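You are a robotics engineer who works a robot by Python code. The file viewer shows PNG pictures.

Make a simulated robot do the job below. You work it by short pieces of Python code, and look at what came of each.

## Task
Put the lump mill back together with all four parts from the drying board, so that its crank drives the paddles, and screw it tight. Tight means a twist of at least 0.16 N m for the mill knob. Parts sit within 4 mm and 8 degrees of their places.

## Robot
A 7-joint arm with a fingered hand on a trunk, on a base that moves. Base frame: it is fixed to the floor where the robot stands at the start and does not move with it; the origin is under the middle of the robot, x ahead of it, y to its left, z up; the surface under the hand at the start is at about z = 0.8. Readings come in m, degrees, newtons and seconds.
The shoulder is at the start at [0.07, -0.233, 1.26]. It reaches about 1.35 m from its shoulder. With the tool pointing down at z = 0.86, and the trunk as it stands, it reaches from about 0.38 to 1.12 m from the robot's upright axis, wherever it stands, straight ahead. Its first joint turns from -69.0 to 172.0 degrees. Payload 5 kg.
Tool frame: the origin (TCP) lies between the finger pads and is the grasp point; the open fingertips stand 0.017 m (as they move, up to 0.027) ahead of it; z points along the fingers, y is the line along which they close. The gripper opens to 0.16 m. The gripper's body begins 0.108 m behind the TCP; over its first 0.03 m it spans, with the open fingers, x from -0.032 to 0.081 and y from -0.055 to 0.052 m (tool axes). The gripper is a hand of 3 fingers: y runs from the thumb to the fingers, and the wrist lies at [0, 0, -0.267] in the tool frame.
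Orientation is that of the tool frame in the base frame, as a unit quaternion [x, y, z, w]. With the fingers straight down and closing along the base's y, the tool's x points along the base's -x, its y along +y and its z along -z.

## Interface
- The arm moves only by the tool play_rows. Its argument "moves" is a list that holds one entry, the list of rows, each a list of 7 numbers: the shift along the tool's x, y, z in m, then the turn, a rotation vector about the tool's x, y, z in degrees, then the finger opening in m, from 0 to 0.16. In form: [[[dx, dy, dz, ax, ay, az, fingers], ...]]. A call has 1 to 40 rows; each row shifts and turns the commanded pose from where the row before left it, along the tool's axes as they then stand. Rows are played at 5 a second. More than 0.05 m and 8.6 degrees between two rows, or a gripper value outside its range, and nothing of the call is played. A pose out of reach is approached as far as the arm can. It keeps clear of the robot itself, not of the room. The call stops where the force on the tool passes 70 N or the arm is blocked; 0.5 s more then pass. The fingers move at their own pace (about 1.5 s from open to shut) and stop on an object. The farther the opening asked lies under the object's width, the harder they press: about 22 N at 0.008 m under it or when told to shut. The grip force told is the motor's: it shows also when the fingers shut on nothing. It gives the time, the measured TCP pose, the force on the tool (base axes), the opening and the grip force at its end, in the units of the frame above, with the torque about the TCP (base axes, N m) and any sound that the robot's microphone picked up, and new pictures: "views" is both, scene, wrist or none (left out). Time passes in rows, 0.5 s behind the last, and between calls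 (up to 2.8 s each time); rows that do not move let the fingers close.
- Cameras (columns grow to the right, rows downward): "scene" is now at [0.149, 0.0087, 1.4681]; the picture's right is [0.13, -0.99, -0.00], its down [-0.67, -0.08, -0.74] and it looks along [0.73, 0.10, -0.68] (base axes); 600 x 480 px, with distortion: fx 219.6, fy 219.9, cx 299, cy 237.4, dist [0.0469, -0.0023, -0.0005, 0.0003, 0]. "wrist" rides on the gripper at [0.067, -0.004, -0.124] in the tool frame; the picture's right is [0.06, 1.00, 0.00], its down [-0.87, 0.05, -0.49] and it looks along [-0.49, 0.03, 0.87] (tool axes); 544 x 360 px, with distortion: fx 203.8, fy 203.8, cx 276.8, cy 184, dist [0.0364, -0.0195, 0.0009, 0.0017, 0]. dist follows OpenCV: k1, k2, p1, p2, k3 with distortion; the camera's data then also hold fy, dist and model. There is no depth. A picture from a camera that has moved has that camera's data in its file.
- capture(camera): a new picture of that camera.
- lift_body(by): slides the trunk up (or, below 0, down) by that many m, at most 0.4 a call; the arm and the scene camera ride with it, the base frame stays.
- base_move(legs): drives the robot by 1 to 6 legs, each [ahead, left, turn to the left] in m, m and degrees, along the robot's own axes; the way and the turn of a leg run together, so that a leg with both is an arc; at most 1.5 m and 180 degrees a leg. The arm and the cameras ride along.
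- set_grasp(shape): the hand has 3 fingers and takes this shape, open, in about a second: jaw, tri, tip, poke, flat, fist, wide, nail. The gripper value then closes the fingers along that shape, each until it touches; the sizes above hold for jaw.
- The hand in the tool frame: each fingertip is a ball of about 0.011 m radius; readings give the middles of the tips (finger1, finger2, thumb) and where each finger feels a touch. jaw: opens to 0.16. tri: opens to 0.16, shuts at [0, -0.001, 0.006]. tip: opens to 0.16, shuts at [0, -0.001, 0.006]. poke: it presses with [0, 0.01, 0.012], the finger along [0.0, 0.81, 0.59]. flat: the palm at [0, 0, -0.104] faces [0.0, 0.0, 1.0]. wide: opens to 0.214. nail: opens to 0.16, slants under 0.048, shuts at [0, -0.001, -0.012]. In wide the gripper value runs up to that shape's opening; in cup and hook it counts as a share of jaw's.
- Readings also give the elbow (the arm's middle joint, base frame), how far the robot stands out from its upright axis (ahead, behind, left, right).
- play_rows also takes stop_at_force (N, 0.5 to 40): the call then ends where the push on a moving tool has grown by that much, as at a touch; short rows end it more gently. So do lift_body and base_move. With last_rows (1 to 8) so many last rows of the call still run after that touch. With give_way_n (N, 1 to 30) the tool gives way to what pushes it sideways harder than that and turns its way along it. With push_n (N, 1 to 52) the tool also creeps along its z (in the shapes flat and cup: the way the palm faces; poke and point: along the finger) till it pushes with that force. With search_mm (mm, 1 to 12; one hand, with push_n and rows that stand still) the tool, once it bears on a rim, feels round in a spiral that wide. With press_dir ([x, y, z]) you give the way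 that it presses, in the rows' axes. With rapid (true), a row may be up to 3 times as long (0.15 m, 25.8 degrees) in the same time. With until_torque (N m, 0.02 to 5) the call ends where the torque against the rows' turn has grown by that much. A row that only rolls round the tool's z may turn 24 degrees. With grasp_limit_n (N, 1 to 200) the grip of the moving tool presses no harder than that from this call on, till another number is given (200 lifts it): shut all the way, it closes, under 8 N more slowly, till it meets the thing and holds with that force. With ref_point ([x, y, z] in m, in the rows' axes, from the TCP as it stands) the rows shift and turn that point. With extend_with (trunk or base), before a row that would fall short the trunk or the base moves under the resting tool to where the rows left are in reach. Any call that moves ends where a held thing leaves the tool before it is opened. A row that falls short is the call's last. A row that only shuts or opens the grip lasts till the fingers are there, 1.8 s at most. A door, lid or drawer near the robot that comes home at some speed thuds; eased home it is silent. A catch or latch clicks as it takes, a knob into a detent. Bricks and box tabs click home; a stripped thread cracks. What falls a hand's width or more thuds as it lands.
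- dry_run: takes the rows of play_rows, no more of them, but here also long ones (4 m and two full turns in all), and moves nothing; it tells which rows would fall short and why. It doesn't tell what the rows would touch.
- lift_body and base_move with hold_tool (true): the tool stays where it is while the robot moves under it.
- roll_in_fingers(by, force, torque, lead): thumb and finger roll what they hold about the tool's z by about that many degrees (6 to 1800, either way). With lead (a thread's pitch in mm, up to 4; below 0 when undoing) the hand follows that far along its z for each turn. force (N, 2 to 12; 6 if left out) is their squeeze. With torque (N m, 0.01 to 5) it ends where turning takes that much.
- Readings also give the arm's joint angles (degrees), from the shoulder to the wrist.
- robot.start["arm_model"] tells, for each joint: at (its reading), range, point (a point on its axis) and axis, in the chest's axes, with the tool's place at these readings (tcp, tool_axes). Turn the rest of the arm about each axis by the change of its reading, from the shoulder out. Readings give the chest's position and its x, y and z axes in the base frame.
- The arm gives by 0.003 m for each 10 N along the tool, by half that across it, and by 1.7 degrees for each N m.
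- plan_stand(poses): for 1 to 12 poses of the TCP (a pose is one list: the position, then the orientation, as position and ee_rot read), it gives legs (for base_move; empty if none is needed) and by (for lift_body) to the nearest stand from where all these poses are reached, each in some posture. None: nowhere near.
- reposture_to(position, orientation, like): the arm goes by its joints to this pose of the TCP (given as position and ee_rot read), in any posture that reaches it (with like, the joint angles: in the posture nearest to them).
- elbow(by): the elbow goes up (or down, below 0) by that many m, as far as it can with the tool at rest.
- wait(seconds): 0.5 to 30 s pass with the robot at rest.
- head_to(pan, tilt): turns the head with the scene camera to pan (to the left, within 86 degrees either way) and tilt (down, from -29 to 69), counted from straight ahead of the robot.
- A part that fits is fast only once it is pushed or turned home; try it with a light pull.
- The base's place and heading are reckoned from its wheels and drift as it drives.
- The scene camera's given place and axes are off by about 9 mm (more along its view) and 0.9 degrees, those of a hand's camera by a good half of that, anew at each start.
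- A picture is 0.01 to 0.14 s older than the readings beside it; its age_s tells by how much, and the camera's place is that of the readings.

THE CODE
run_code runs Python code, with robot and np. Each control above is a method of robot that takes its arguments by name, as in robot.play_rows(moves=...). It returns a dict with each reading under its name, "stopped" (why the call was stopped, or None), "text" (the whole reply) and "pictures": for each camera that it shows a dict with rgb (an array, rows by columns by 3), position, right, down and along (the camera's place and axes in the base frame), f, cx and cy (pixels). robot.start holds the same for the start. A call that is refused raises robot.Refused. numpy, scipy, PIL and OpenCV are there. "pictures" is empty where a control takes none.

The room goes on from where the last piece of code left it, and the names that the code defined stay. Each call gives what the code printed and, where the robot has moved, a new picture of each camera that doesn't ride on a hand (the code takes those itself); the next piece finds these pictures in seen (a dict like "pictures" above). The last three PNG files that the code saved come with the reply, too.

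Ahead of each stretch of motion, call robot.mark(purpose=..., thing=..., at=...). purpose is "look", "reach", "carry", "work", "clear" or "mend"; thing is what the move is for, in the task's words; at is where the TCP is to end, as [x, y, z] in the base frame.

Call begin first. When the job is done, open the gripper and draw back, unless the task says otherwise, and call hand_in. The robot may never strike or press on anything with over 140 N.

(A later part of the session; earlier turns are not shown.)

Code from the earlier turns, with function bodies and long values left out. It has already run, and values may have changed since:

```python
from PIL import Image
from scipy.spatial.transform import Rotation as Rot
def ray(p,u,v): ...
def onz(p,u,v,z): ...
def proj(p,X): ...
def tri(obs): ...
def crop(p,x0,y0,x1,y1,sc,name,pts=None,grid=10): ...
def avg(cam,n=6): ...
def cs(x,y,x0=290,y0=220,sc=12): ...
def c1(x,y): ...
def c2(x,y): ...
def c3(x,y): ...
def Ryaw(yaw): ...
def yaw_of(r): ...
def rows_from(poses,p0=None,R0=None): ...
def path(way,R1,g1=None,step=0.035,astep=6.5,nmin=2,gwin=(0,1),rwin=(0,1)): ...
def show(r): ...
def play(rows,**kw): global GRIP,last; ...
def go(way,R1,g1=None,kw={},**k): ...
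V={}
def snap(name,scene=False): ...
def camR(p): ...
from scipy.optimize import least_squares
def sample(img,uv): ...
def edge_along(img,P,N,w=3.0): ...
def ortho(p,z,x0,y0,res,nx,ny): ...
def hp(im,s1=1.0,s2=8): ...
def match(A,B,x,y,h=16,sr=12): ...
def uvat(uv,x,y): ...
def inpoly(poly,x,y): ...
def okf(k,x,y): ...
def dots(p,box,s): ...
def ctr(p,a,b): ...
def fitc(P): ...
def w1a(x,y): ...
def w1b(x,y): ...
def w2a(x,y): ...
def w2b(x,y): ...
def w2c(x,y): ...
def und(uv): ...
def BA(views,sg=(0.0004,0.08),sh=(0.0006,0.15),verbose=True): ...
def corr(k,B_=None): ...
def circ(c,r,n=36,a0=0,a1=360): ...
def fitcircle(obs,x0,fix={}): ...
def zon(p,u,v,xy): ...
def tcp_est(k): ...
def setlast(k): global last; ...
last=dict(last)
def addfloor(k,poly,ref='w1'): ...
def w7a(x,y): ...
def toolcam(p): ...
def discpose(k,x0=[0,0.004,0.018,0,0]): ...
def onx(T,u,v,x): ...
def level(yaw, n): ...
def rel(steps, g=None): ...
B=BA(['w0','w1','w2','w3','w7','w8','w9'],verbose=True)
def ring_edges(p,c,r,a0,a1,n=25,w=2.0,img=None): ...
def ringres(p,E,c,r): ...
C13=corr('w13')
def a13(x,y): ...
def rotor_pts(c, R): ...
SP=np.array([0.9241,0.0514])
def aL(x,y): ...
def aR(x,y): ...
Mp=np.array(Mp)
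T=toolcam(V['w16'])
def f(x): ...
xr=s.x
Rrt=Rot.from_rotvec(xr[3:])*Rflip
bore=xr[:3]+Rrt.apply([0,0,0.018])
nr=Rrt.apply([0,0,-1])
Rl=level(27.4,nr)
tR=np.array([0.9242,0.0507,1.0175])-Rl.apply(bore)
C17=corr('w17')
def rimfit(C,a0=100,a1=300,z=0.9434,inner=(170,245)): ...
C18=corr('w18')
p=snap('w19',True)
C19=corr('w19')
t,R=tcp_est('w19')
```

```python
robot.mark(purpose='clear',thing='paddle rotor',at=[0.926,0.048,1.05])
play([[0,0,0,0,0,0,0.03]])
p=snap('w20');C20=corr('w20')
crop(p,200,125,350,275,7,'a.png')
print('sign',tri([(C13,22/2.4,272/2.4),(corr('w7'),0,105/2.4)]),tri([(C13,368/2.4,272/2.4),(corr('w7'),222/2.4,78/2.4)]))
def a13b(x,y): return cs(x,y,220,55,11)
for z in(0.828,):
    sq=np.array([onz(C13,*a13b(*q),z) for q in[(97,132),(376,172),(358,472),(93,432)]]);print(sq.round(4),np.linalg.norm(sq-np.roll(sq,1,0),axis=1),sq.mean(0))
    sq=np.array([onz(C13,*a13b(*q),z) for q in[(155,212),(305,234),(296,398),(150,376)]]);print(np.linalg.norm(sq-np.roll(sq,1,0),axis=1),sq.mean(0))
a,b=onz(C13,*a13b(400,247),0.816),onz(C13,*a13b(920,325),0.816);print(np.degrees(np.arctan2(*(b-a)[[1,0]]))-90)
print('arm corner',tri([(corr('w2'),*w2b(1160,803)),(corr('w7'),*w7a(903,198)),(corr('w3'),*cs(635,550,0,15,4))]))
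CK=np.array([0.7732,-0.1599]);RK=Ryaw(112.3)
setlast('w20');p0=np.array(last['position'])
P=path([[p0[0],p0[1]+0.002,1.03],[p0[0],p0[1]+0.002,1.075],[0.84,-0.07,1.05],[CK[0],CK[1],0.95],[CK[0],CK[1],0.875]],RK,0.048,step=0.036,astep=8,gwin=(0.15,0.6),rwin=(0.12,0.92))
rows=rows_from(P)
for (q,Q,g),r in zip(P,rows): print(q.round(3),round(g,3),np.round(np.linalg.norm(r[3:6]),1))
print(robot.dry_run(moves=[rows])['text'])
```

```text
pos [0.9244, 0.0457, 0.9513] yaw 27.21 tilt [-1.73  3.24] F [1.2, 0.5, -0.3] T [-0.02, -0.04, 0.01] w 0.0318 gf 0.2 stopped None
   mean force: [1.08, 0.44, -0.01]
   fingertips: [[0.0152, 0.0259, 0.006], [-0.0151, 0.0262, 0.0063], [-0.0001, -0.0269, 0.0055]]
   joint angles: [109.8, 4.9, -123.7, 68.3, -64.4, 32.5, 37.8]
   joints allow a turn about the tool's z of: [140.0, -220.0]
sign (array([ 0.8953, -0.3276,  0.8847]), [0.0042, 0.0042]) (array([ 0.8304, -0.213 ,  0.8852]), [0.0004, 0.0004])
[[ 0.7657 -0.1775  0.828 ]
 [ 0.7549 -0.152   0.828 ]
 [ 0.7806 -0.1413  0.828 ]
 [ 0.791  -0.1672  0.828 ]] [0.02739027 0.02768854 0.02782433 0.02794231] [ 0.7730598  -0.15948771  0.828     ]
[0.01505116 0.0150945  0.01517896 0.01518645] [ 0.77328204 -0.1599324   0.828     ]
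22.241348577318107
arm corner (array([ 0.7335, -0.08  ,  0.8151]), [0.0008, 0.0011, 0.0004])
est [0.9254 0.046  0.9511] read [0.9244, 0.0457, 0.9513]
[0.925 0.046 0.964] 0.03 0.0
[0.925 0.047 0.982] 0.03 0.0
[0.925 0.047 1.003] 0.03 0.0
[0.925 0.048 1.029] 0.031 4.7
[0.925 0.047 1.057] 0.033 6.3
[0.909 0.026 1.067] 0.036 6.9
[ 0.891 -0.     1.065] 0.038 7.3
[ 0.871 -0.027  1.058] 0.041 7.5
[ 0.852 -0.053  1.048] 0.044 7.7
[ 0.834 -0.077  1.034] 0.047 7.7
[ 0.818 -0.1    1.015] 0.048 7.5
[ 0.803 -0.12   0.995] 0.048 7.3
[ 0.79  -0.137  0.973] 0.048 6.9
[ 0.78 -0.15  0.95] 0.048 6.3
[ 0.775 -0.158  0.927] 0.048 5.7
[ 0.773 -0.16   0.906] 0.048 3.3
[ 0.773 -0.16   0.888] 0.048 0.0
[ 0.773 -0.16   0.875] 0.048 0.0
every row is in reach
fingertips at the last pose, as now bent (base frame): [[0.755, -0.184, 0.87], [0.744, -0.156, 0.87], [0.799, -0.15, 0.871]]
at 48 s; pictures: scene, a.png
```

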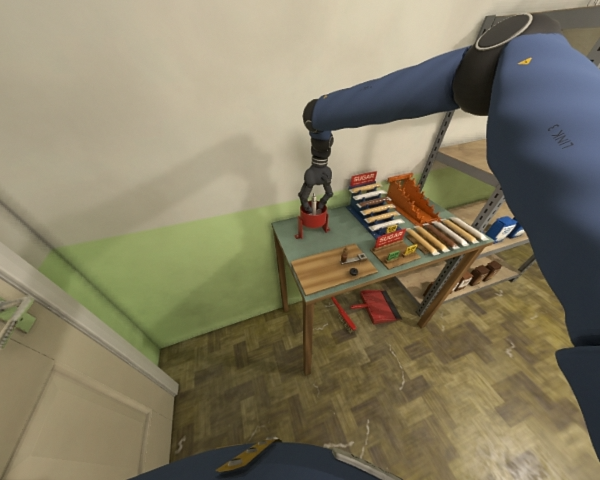

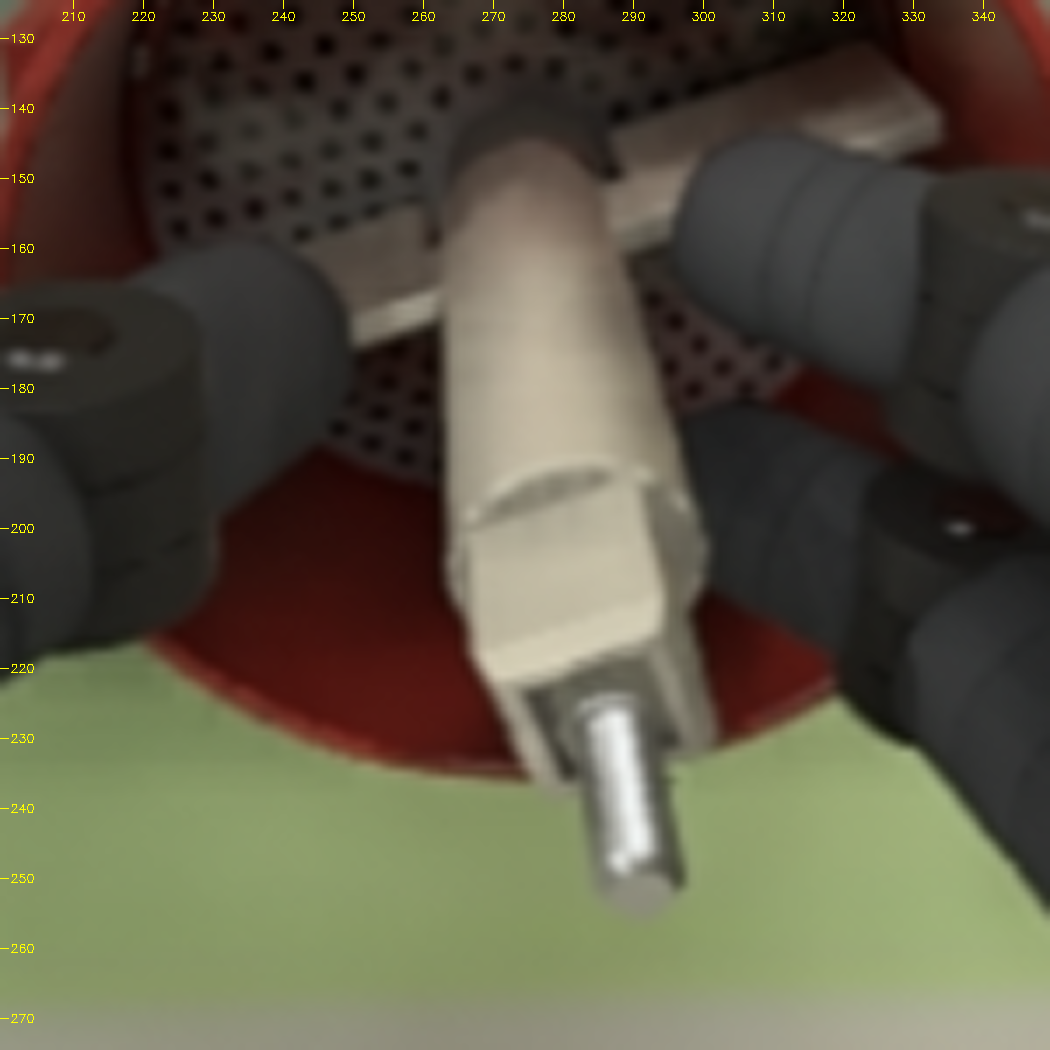

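```python
robot.mark(purpose='reach',thing='crank',at=[float(CK[0]),float(CK[1]),0.828])
play(rows)
p=snap('w21',True);C21=corr('w21');print(tcp_est('w21')[0])
def crank_pts(c,R):  # c: hub top centre; y along the arm
    L=[[sx*0.0138,sy*0.0138,0] for sx in(-1,1) for sy in(-1,1)]+[[sx*0.0075,sy*0.0075,0] for sx in(-1,1) for sy in(-1,1)]+[[0,0.079,0.027]]
    return np.array(c)+R.apply(L)
crop(p,0,0,544,360,2.4,'w.png',grid=20,pts=proj(C21,np.array([B['P'][n] for n in('crank','handle','knob')])))
crop(p,220,115,330,275,7,'a.png',pts=proj(C21,crank_pts([*CK,0.828],Rot.from_euler('z',22.2,degrees=True))))
```

```text
pos [0.7722, -0.1597, 0.8752] yaw 112.02 tilt [-0.32 -0.06] F [-0.5, 0.6, 0.3] T [0.0, -0.02, -0.01] w 0.0485 gf 0.0 stopped None
   fingertips: [[0.0148, 0.0337, 0.0061], [-0.0155, 0.0341, 0.0059], [0.0002, -0.0359, 0.0053]]
   joint angles: [112.4, 28.3, -126.7, 102.9, -61.1, 13.5, -40.4]
   joints allow a turn about the tool's z of: [220.0, -130.0]
[ 0.77209408 -0.16050979  0.87535934]
at 52 s; pictures: scene, w.png, a.png
```

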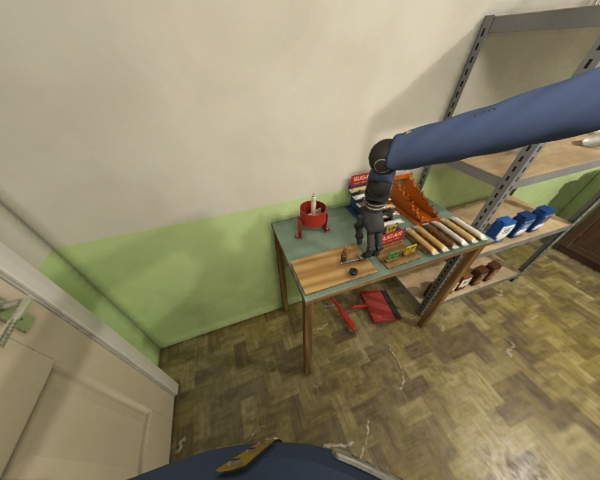

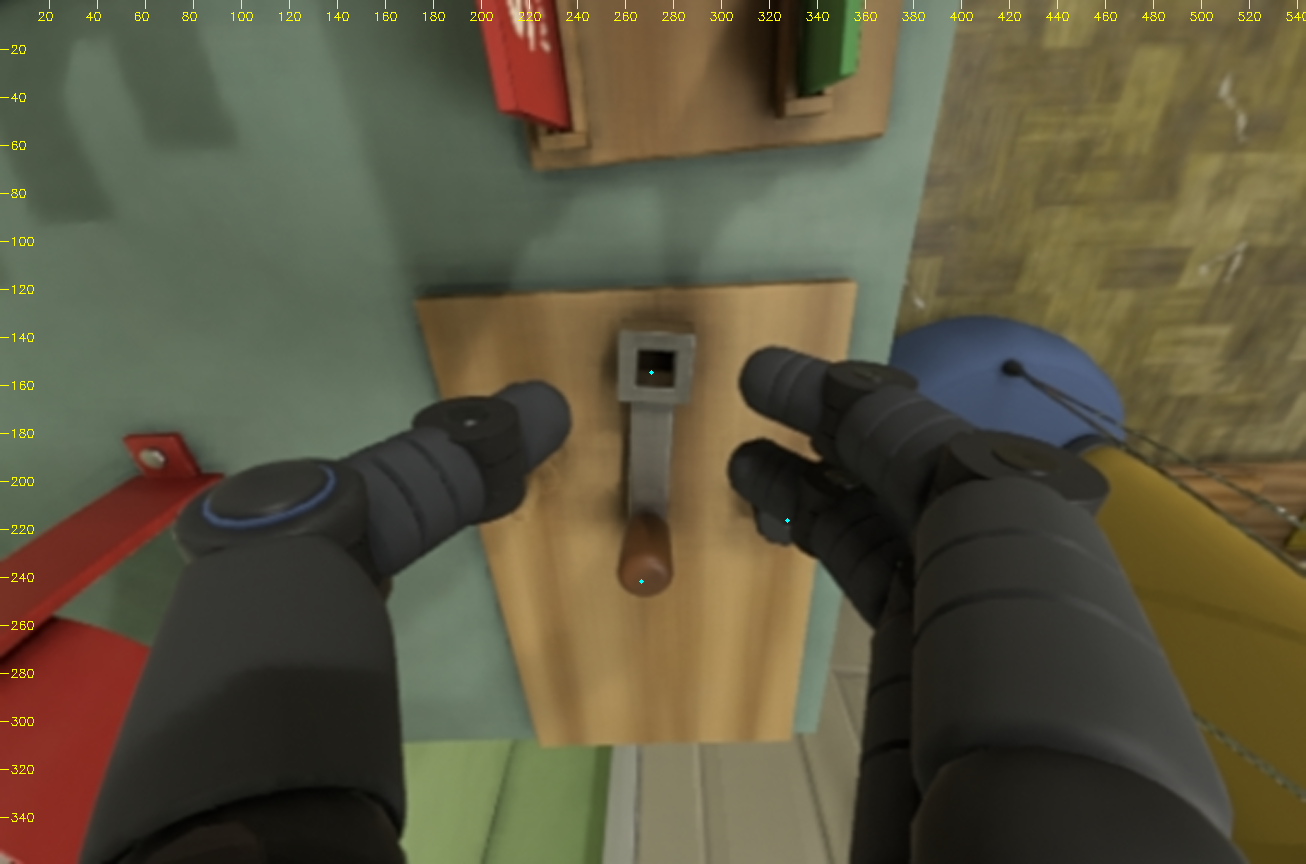

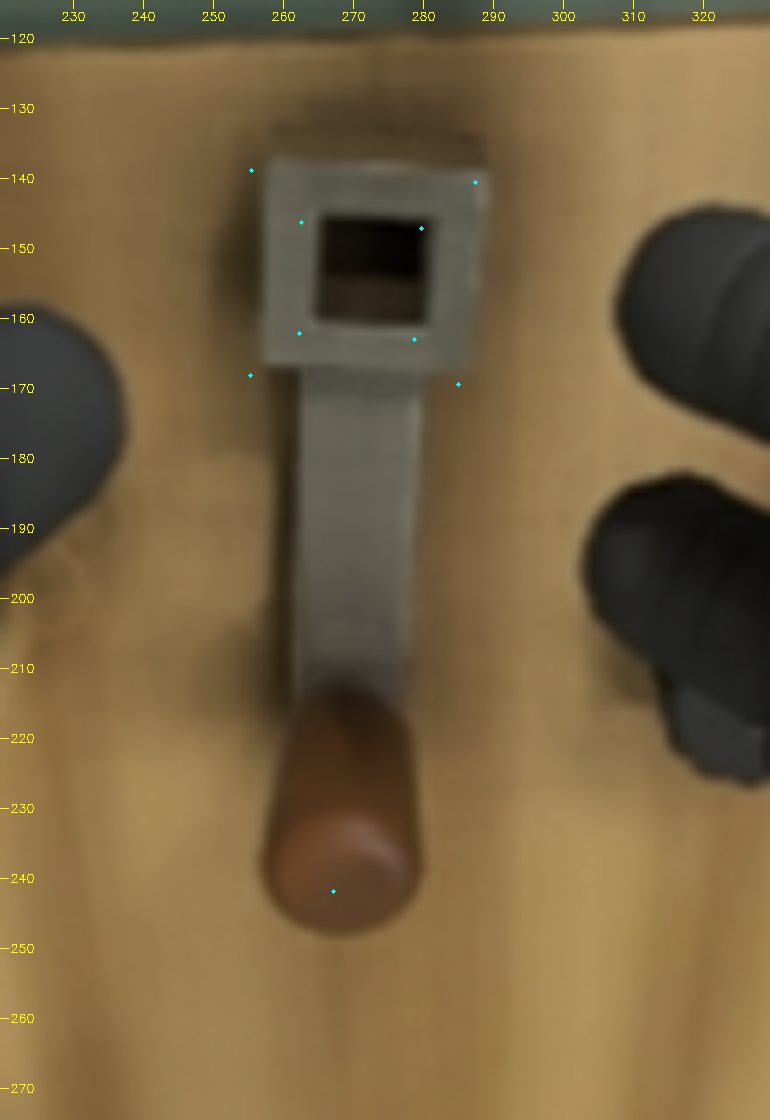

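```python
def a21(x,y): return cs(x,y,220,115,7)
sq=np.array([onz(C21,*a21(*q),0.828) for q in[(319,213),(434,217),(428,326),(315,322)]]);print(np.linalg.norm(sq-np.roll(sq,1,0),axis=1),sq.mean(0))
so=np.array([onz(C21,*a21(*q),0.828) for q in[(265,158),(490,168),(474,372),(262,364)]]);print(np.linalg.norm(so-np.roll(so,1,0),axis=1),so.mean(0))
a,b=onz(C21,*a21(363,400),0.815),onz(C21,*a21(352,660),0.815);ya=np.degrees(np.arctan2(*(b-a)[[1,0]]));print(ya)
CK2=(sq.mean(0)+so.mean(0))/2
setlast('w21')
tK=np.array([CK2[0],CK2[1],0.829])
go([[tK[0],tK[1],0.86],tK],RK,0.042,step=0.0065,kw=dict(stop_at_force=2.5))
p=snap('w22');C22=corr('w22');print(tcp_est('w22')[0],tK)
crop(p,200,130,350,320,6,'a.png',pts=proj(C22,crank_pts(CK2,Rot.from_euler('z',22.2,degrees=True))))
```

```text
[0.01464308 0.01434983 0.01467437 0.01467683] [ 0.77215016 -0.16211845  0.828     ]
[0.02755539 0.02756127 0.02746301 0.02799184] [ 0.77235782 -0.16219593  0.828     ]
112.32870719491012
est [ 0.7721 -0.1605  0.8754] read [0.7722, -0.1597, 0.8752]
pos [0.7744, -0.1633, 0.8297] yaw 112.27 tilt [ 0. -0.] F [-0.6, -0.4, 0.2] T [-0.01, 0.02, -0.02] w 0.0421 gf 0.0 stopped None
   fingertips: [[0.0153, 0.0323, 0.0057], [-0.0145, 0.0324, 0.0059], [0.0, -0.0328, 0.0054]]
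   joint angles: [107.2, 29.1, -125.0, 101.4, -61.3, 9.5, -42.3]
   joints allow a turn about the tool's z of: [220.0, -130.0]
[ 0.77356552 -0.16374519  0.82934817] [ 0.77225399 -0.16215719  0.829     ]
at 55 s; pictures: scene, a.png
```

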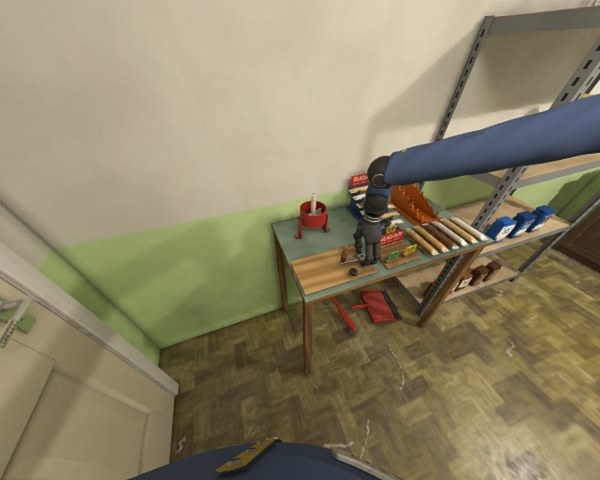

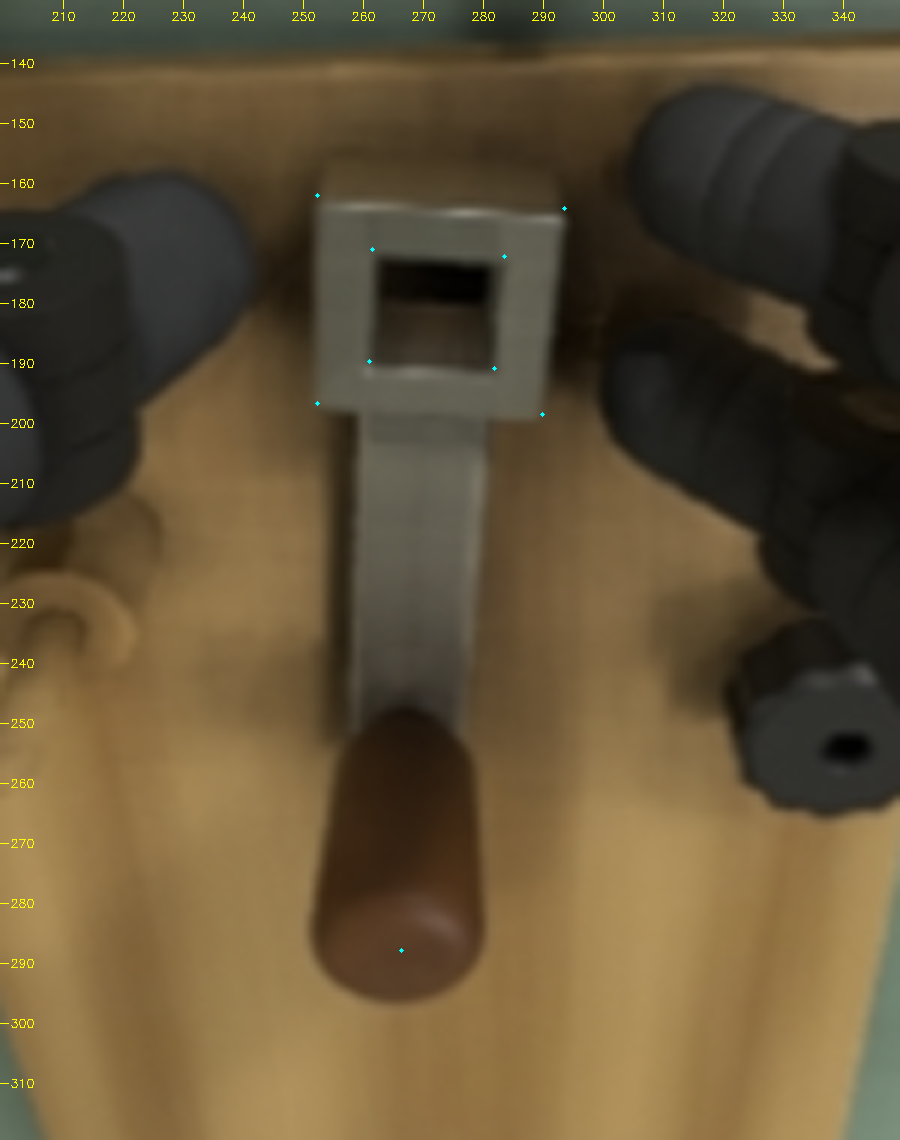

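```python
def a22(x,y): return cs(x,y,200,130,6)
T=toolcam(V['w22'])
hq=[(377,255),(499,262),(490,374),(373,369)];oq=[(320,206),(565,216),(545,419),(317,410)]
for z in(0.001,0.002):
    s1=np.array([onz(T,*a22(*q),z) for q in hq]);s2=np.array([onz(T,*a22(*q),z) for q in oq]);print(z,s1.mean(0),s2.mean(0),np.linalg.norm(s2-np.roll(s2,1,0),axis=1))
play([[-0.0022,0.0003,0.0005,0,0,0,0.034],[0,0,0,0,0,0,0.0],[0,0,0,0,0,0,0.0]],grasp_limit_n=16)
p=snap('w23');C23=corr('w23');print(tcp_est('w23')[0])
crop(p,200,130,350,320,6,'a.png',pts=proj(C23,crank_pts(CK2,Rot.from_euler('z',22.2,degrees=True))))
```

```text
0.001 [-0.00259342  0.00057361  0.001     ] [-0.00271544  0.00081125  0.001     ] [0.02718217 0.02738875 0.02725056 0.02796413]
0.002 [-0.00314458  0.00057937  0.002     ] [-0.00326758  0.00081891  0.002     ] [0.02739877 0.027607   0.0274677  0.02818696]
pos [0.7728, -0.1601, 0.8294] yaw 112.27 tilt [ 0. -0.] F [0.9, -0.3, 0.1] T [0.0, 0.0, -0.01] w 0.0251 gf 15.9 stopped None
   mean force: [0.61, -0.04, 0.17]
   fingertips: [[0.0149, 0.0234, 0.0057], [-0.0148, 0.0231, 0.0061], [-0.0003, -0.0223, 0.0041]]
   touch: [[0.0136, 0.0164, 0.0066], [-0.0136, 0.0151, 0.0055], [0.0003, -0.0123, 0.0038]]
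   joint angles: [107.1, 29.0, -124.9, 101.4, -61.4, 9.3, -42.0]
   joints allow a turn about the tool's z of: [220.0, -130.0]
[ 0.77259383 -0.16041042  0.82917046]
at 57 s; pictures: scene, a.png
```

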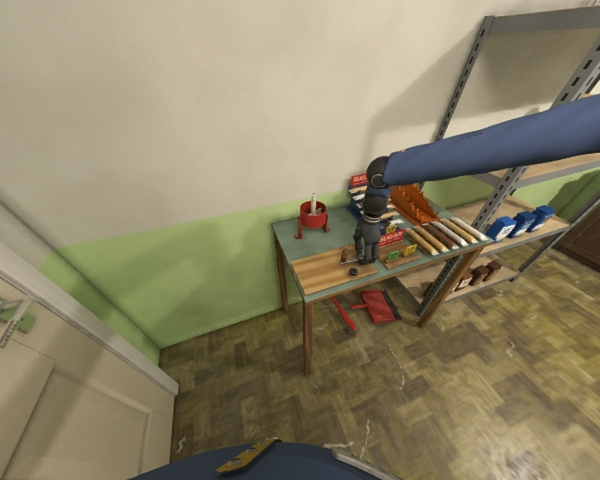

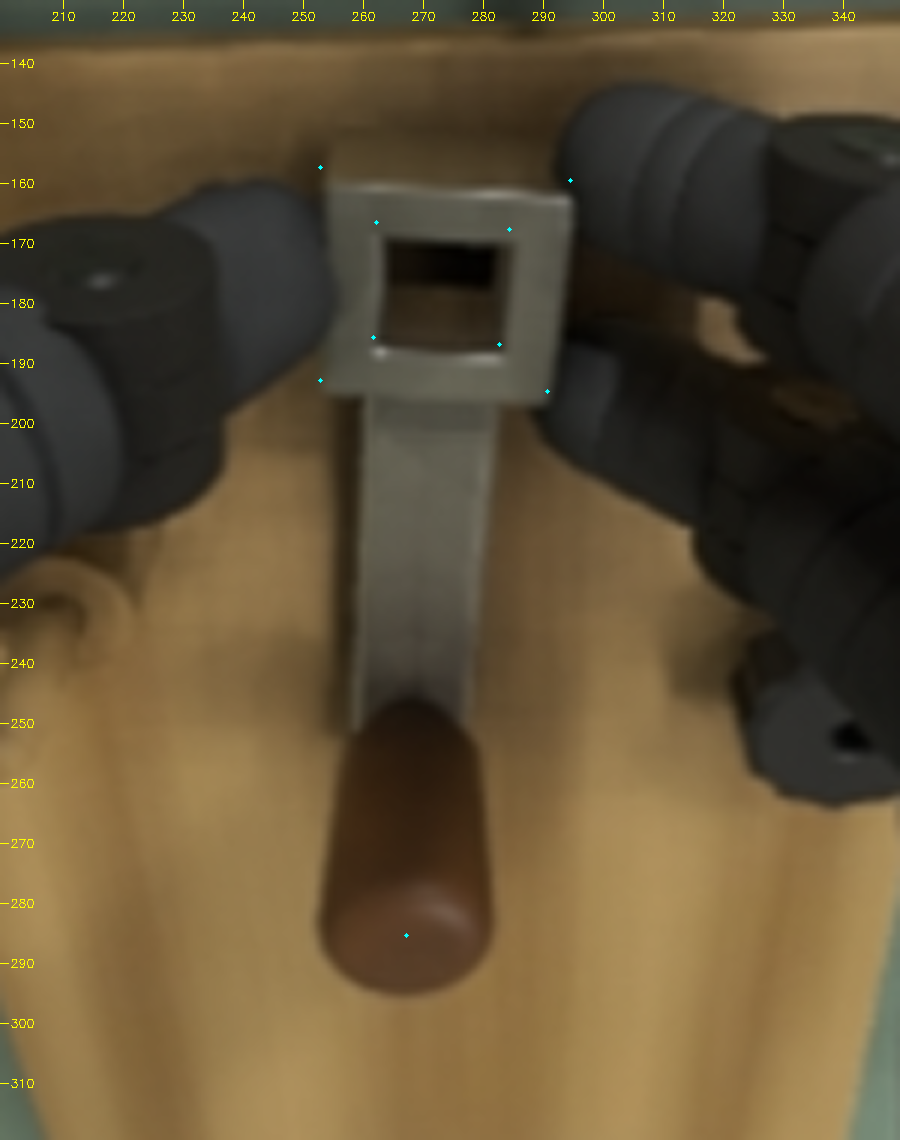

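```python
a,b=onz(C20,*cs(355,332,200,125,7),0.9205),onz(C20,*cs(938,124,200,125,7),0.9205);yr=np.degrees(np.arctan2(*(b-a)[[1,0]]))-90;print(yr,a,b)
setlast('w23');p0=np.array(last['position'])
RK2=Ryaw(yr+90-0.8)
tK=np.array([*SP,1.042])-RK2.apply([-0.001,0.0015,0])
robot.mark(purpose='carry',thing='crank',at=[float(tK[0]),float(tK[1]),1.0])
go([[p0[0],p0[1],0.93],[0.83,-0.08,1.055],[0.90,0.018,1.055],tK],RK2,step=0.033,rwin=(0.25,0.95))
p=snap('w24',True);C24=corr('w24');print(tcp_est('w24')[0],tK)
crop(p,200,60,350,320,4.5,'a.png',pts=proj(C24,np.r_[circ([*SP,0.9434],0.0575,36),[[*SP,1.013]]]))
crop(V['w24_s'],280,130,360,240,9,'s.png')
```

```text
50.119235306026724 [0.94111531 0.03613377 0.9205    ] [0.88608079 0.08211839 0.9205    ]
est [ 0.7726 -0.1604  0.8292] read [0.7728, -0.1601, 0.8294]
pos [0.9264, 0.0528, 1.0415] yaw 139.40 tilt [0.04 0.11] F [-0.8, 0.0, -2.0] T [-0.05, -0.09, 0.0] w 0.025 gf 16.7 stopped None
   fingertips: [[0.0149, 0.0234, 0.0057], [-0.0148, 0.0231, 0.0061], [-0.0003, -0.0223, 0.0041]]
   touch: [[0.0144, 0.0147, 0.0065], [-0.0139, 0.0149, 0.0062], [-0.0001, -0.0123, 0.0042]]
   joint angles: [115.9, 2.4, -123.6, 66.9, -69.9, 35.7, -76.0]
   joints allow a turn about the tool's z of: [250.0, -110.0]
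[0.9255234  0.05261057 1.04182877] [0.92583612 0.05188569 1.042     ]
at 60 s; pictures: scene, a.png, s.png
```

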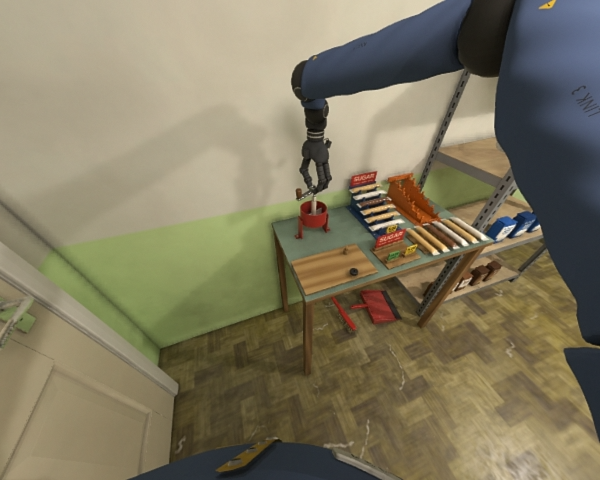

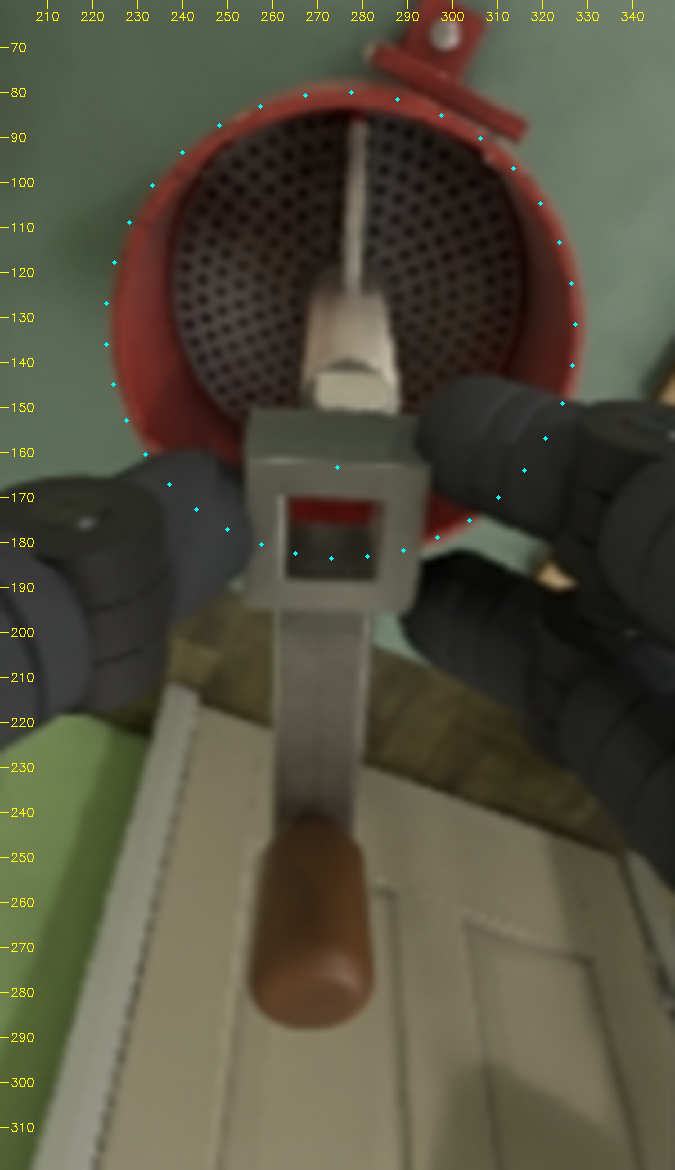

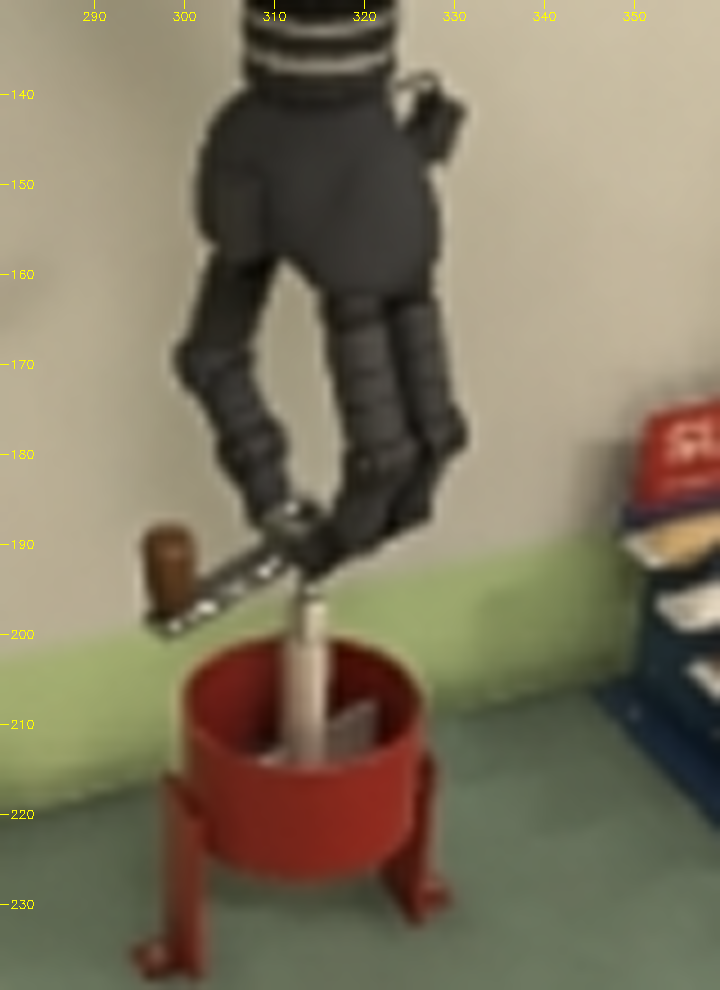

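```python
ims=[]
for k in('w23','w24'):
    crop(V[k],243,142,305,205,11,'t.png');ims.append(np.array(Image.open('t.png')))
Image.fromarray(np.hstack(ims)).save('a.png')
ims=[]
for k in('w23','w24'):
    crop(V[k],243,225,305,302,9,'t.png');ims.append(np.array(Image.open('t.png')))
Image.fromarray(np.hstack(ims)).save('b.png')
crop(V['w24'],255,75,305,155,12,'c.png')
```

```text
at 60 s; pictures: t.png, b.png, c.png
```

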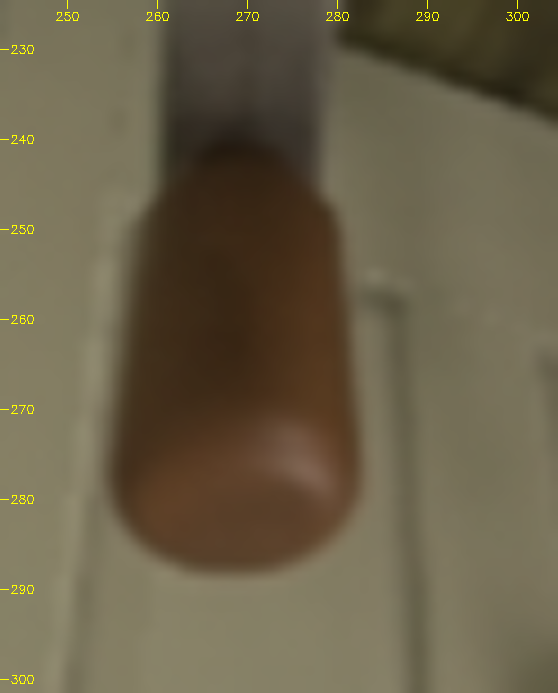

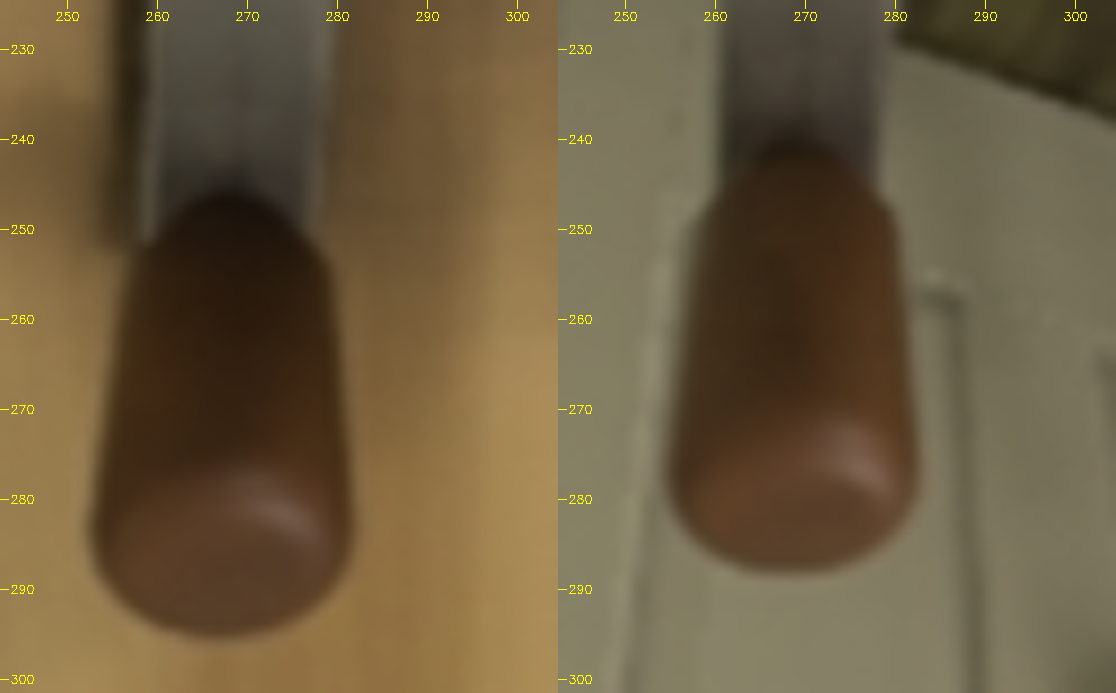

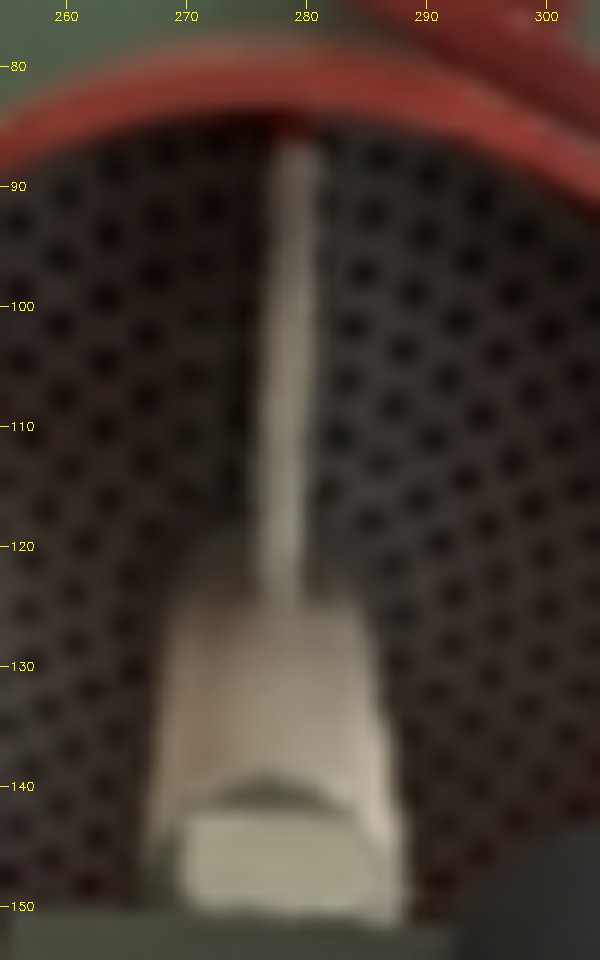

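View /workdir/runs/start0/a.png

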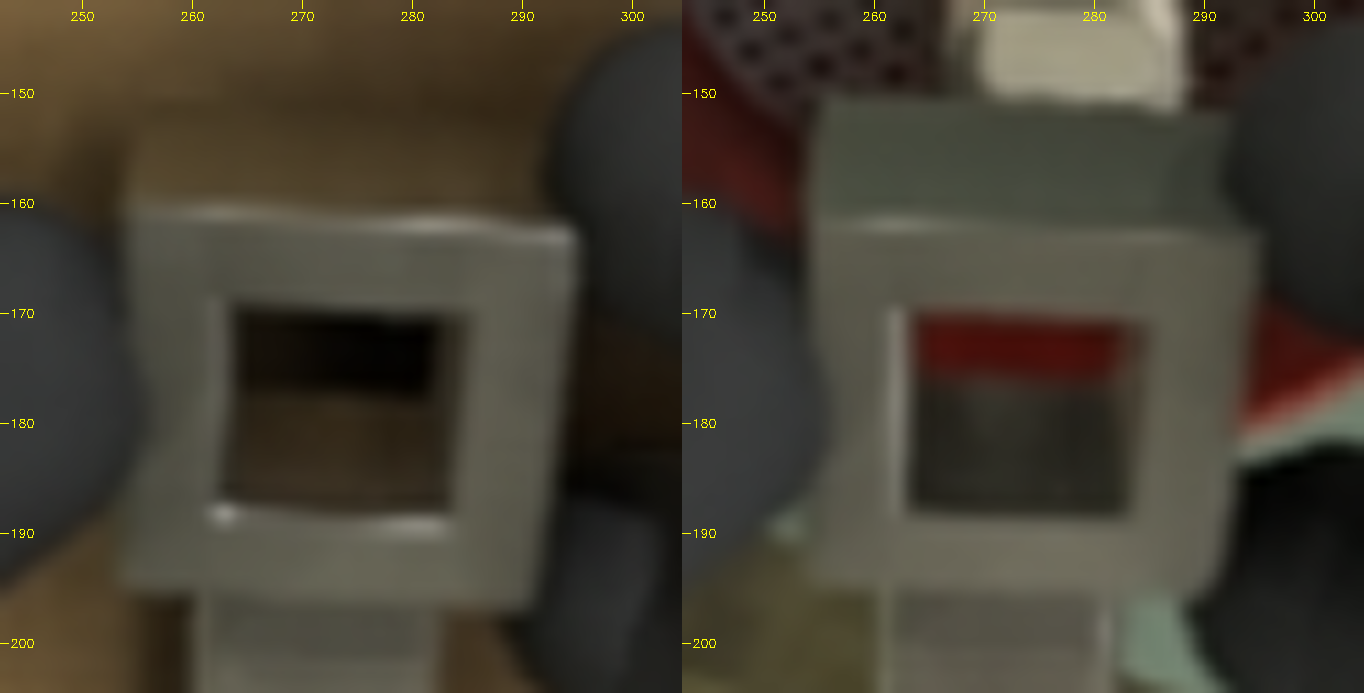

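```python
hL=lambda x,y:cs(x,y,243,142,11);hR=lambda x,y:cs(x-682,y,243,142,11)
gL=lambda x,y:cs(x,y,243,225,9);gR=lambda x,y:cs(x-558,y,243,225,9)
pairs=[(hL(228,305),hR(902,311),0),(hL(467,318),hR(1146,323),0),(hL(452,526),hR(1131,520),0),(hL(217,512),hR(899,512),0),
(hL(124,206),hR(808,220),0),(hL(578,233),hR(1263,238),0),(hL(118,590),hR(805,586),0),(hL(533,611),hR(1218,600),0),
(hL(335,392),hR(1015,377),0.0175),(gL(230,192),gR(796,143),0.012),(gL(220,640),gR(791,575),-0.0265),(gL(88,530),gR(666,472),-0.026),(gL(355,532),gR(920,476),-0.026)]
T=toolcam(V['w23']);z0=0.0012
Mk=np.array([onz(T,*a,z0+dz) for a,b,dz in pairs]);ck=Mk[:8].mean(0)
ex=(Mk[0]+Mk[1]-Mk[2]-Mk[3]+Mk[4]+Mk[5]-Mk[6]-Mk[7]);ey=(Mk[1]+Mk[2]-Mk[0]-Mk[3]+Mk[5]+Mk[7]-Mk[4]-Mk[6])
hh=ck-(Mk[11]+Mk[12])/2
print(ck,np.degrees(np.arctan2(ex[1],ex[0])),np.degrees(np.arctan2(-ey[0],ey[1])),np.degrees(np.arctan2(hh[1],hh[0])))
y0=np.arctan2(hh[1],hh[0]);R0k=Rot.from_rotvec([0,0,y0]);Mk=R0k.inv().apply(Mk-ck);print(Mk.round(4))
obs=np.array([b for a,b,dz in pairs])
def fitcrank(obs):
    def f(x):
        Rk=Rot.from_rotvec(x[3:]);r=(proj(T,x[:3]+Rk.apply(Mk))-obs)/0.3
        g=x[:3]+Rk.apply([0,0,0.004]);return np.r_[r.ravel(),(g-ck-[0,0,0.004])/0.0007]
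    s=least_squares(f,[*ck,0,0,y0],x_scale=[1e-3]*3+[0.02]*3);return s.x,np.std(s.fun)
xk,e=fitcrank(obs);print(xk[:3].round(4),np.degrees(xk[3:]).round(2),e)
Rk=Rot.from_rotvec(xk[3:]);holeb=xk[:3]+Rk.apply([0,0,0.0175])
print(rimfit(C24,215,400,inner=(280,355)))
c24=lambda x,y:cs(x,y,255,75,12)
a,b=onz(C24,*c24(297,160),0.9195),onz(C24,*c24(281,570),0.9195);yr2=np.degrees(np.arctan2(*(b-a)[[1,0]]));print('paddle',yr2,a,b)
print('tube',onz(C24,*c24(141,860),0.978),onz(C24,*c24(407,860),0.978),onz(C24,*c24(272,765),0.978))
t,R=tcp_est('w24');print('hole bottom',t+R.apply(holeb))
```

```text
[-0.00049572  0.00146744  0.0012    ] 0.5406408143662372 0.4201453971732237 0.5960097940540937
[[ 0.0075 -0.0074  0.    ]
 [ 0.0076  0.0075  0.    ]
 [-0.0075  0.0078  0.    ]
 [-0.0074 -0.0076  0.    ]
 [ 0.0136 -0.0138  0.    ]
 [ 0.0137  0.0137  0.    ]
 [-0.0138 -0.0139  0.    ]
 [-0.0137  0.0137  0.    ]
 [-0.0072 -0.0001  0.0175]
 [-0.0765 -0.0006  0.012 ]
 [-0.0906  0.0005 -0.0265]
 [-0.0769 -0.0113 -0.026 ]
 [-0.0757  0.0113 -0.026 ]]
[-0.001   0.0015  0.0019] [0.54 4.49 0.06] 0.8973754791376685
(array([0.9234, 0.0501, 0.9434]), np.float64(0.23))
paddle 140.53198525113243 [0.96034527 0.01811887 0.9195    ] [0.93225571 0.04124779 0.9195    ]
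tube [0.93133094 0.05621947 0.978     ] [0.91841652 0.03933759 0.978     ] [0.93110328 0.04322636 0.978     ]
hole bottom [0.92503866 0.05138173 1.02249479]
at 60 s; pictures: none, as the robot has not moved
```

```python
setlast('w24')
Rw=Ryaw(140.4)*Rk.inv()
tK=np.array([0.923,0.0495,1.003])-Rw.apply(holeb)
go([[tK[0],tK[1],1.036],tK],Rw,step=0.006,nmin=5,rwin=(0,0.7),kw=dict(stop_at_force=3))
p=snap('w25',True);C25=corr('w25');t,R=tcp_est('w25');print(t,tK,'hole bottom',t+R.apply(holeb),(R*Rk*Ryaw(0).inv()).as_euler('zyx',degrees=True))
print(rimfit(C25,225,395,inner=(280,355)))
crop(p,225,75,325,300,6,'a.png',pts=np.r_[proj(C25,[[0.923,0.0495,1.013]]),proj(T,xk[:3]+Rk.apply(Mk))])
```

```text
est [0.9255 0.0526 1.0418] read [0.9264, 0.0528, 1.0415]
pos [0.9234, 0.0495, 1.0225] yaw 140.73 tilt [-4.07  2.55] F [0.0, 0.1, -1.7] T [-0.03, -0.05, 0.05] w 0.0252 gf 15.3 stopped None
   fingertips: [[0.0149, 0.0234, 0.0057], [-0.0148, 0.0231, 0.0061], [-0.0003, -0.0223, 0.0041]]
   touch: [[0.014, 0.0148, 0.0061], [-0.0144, 0.0154, 0.0059], [-0.0001, -0.0132, 0.0032]]
   joint angles: [113.9, 2.6, -124.2, 64.4, -69.8, 39.9, -79.7]
   joints allow a turn about the tool's z of: [260.0, -110.0]
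[0.92254444 0.04853136 1.02210648] [0.92481487 0.04993753 1.02228893] hole bottom [0.92067436 0.0481326  1.00282199] [140.74283665   0.17191229   0.14742376]
(array([0.9236, 0.0513, 0.9434]), np.float64(0.36))
at 62 s; pictures: scene, a.png
```

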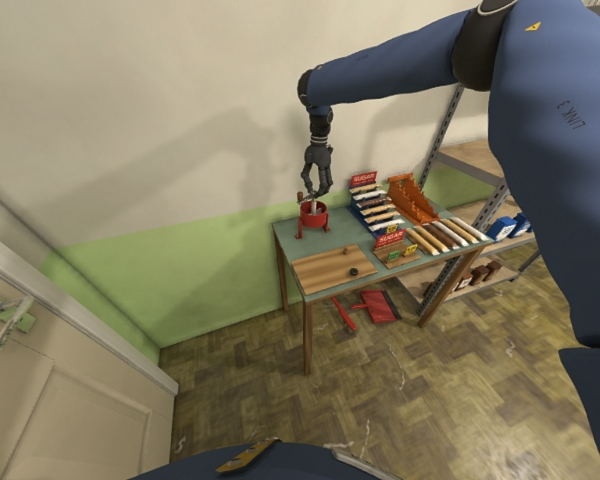

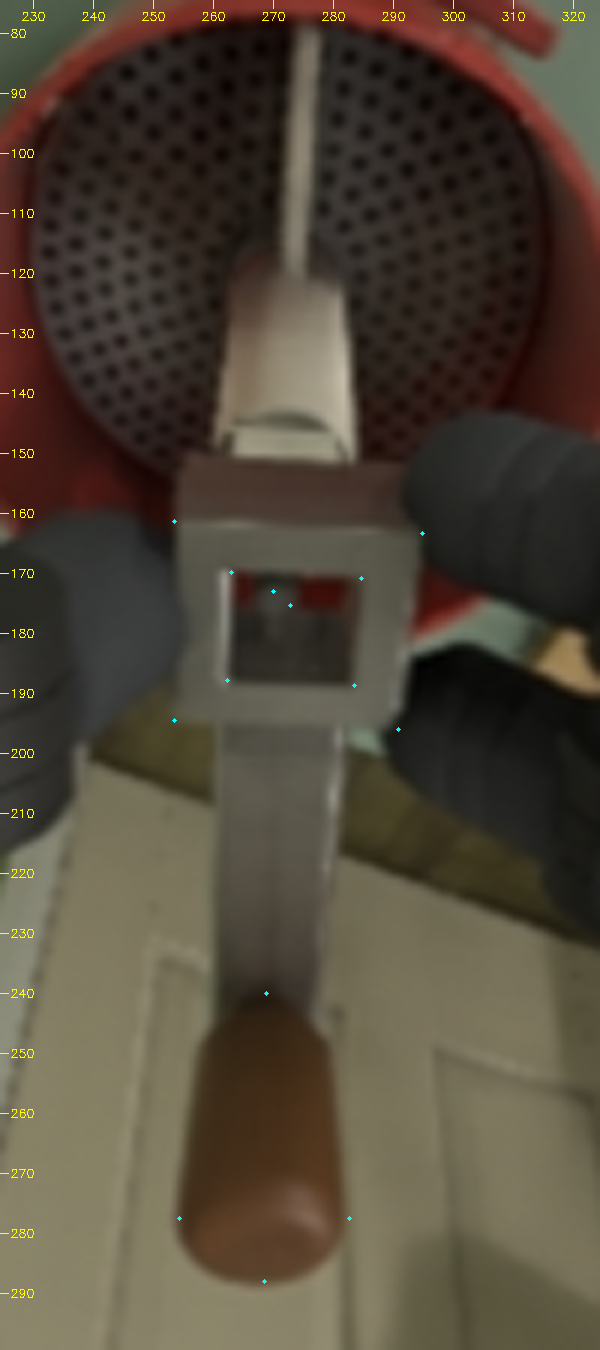

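```python
setlast('w25')
r=play(rel([[0.0012,0.0008,0],[0.0011,0.0007,-0.0005],[0,0,-0.002]]+[[0,0,-0.003]]*8),stop_at_force=5)
p=snap('w26',True);C26=corr('w26');t,R=tcp_est('w26');print(t,'hole bottom',t+R.apply(holeb),(R*Rk*Ryaw(0).inv()).as_euler('zyx',degrees=True))
crop(p,225,75,325,300,6,'a.png',pts=np.r_[proj(C26,[[0.923,0.0495,1.013]]),proj(T,xk[:3]+Rk.apply(Mk))])
```

```text
est [0.9225 0.0485 1.0221] read [0.9234, 0.0495, 1.0225]
pos [0.9258, 0.0526, 0.9996] yaw 140.73 tilt [-4.07  2.55] F [-2.3, 0.1, -0.5] T [-0.04, -0.06, -0.04] w 0.0252 gf 16.0 stopped stopped in row 11: the force on the tool changed by as much as was asked; the commanded pose now lies on the row's line, as far along as the tool got
   fingertips: [[0.0149, 0.0234, 0.0057], [-0.0148, 0.0231, 0.0061], [-0.0003, -0.0223, 0.0041]]
   touch: [[0.0146, 0.0148, 0.0061], [-0.0142, 0.0152, 0.0061], [-0.0009, -0.0123, 0.0039]]
   joint angles: [112.2, 2.4, -124.3, 63.9, -68.9, 38.8, -79.4]
   joints allow a turn about the tool's z of: [260.0, -110.0]
   stopped in row 11: the force on the tool changed by as much as was asked; the commanded pose now lies on the row's line, as far along as the tool got
[0.92542345 0.05162153 0.99951621] hole bottom [0.9235492  0.05122538 0.98023207] [140.63994504   0.18192014   0.14551943]
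at 65 s; pictures: scene, a.png
```

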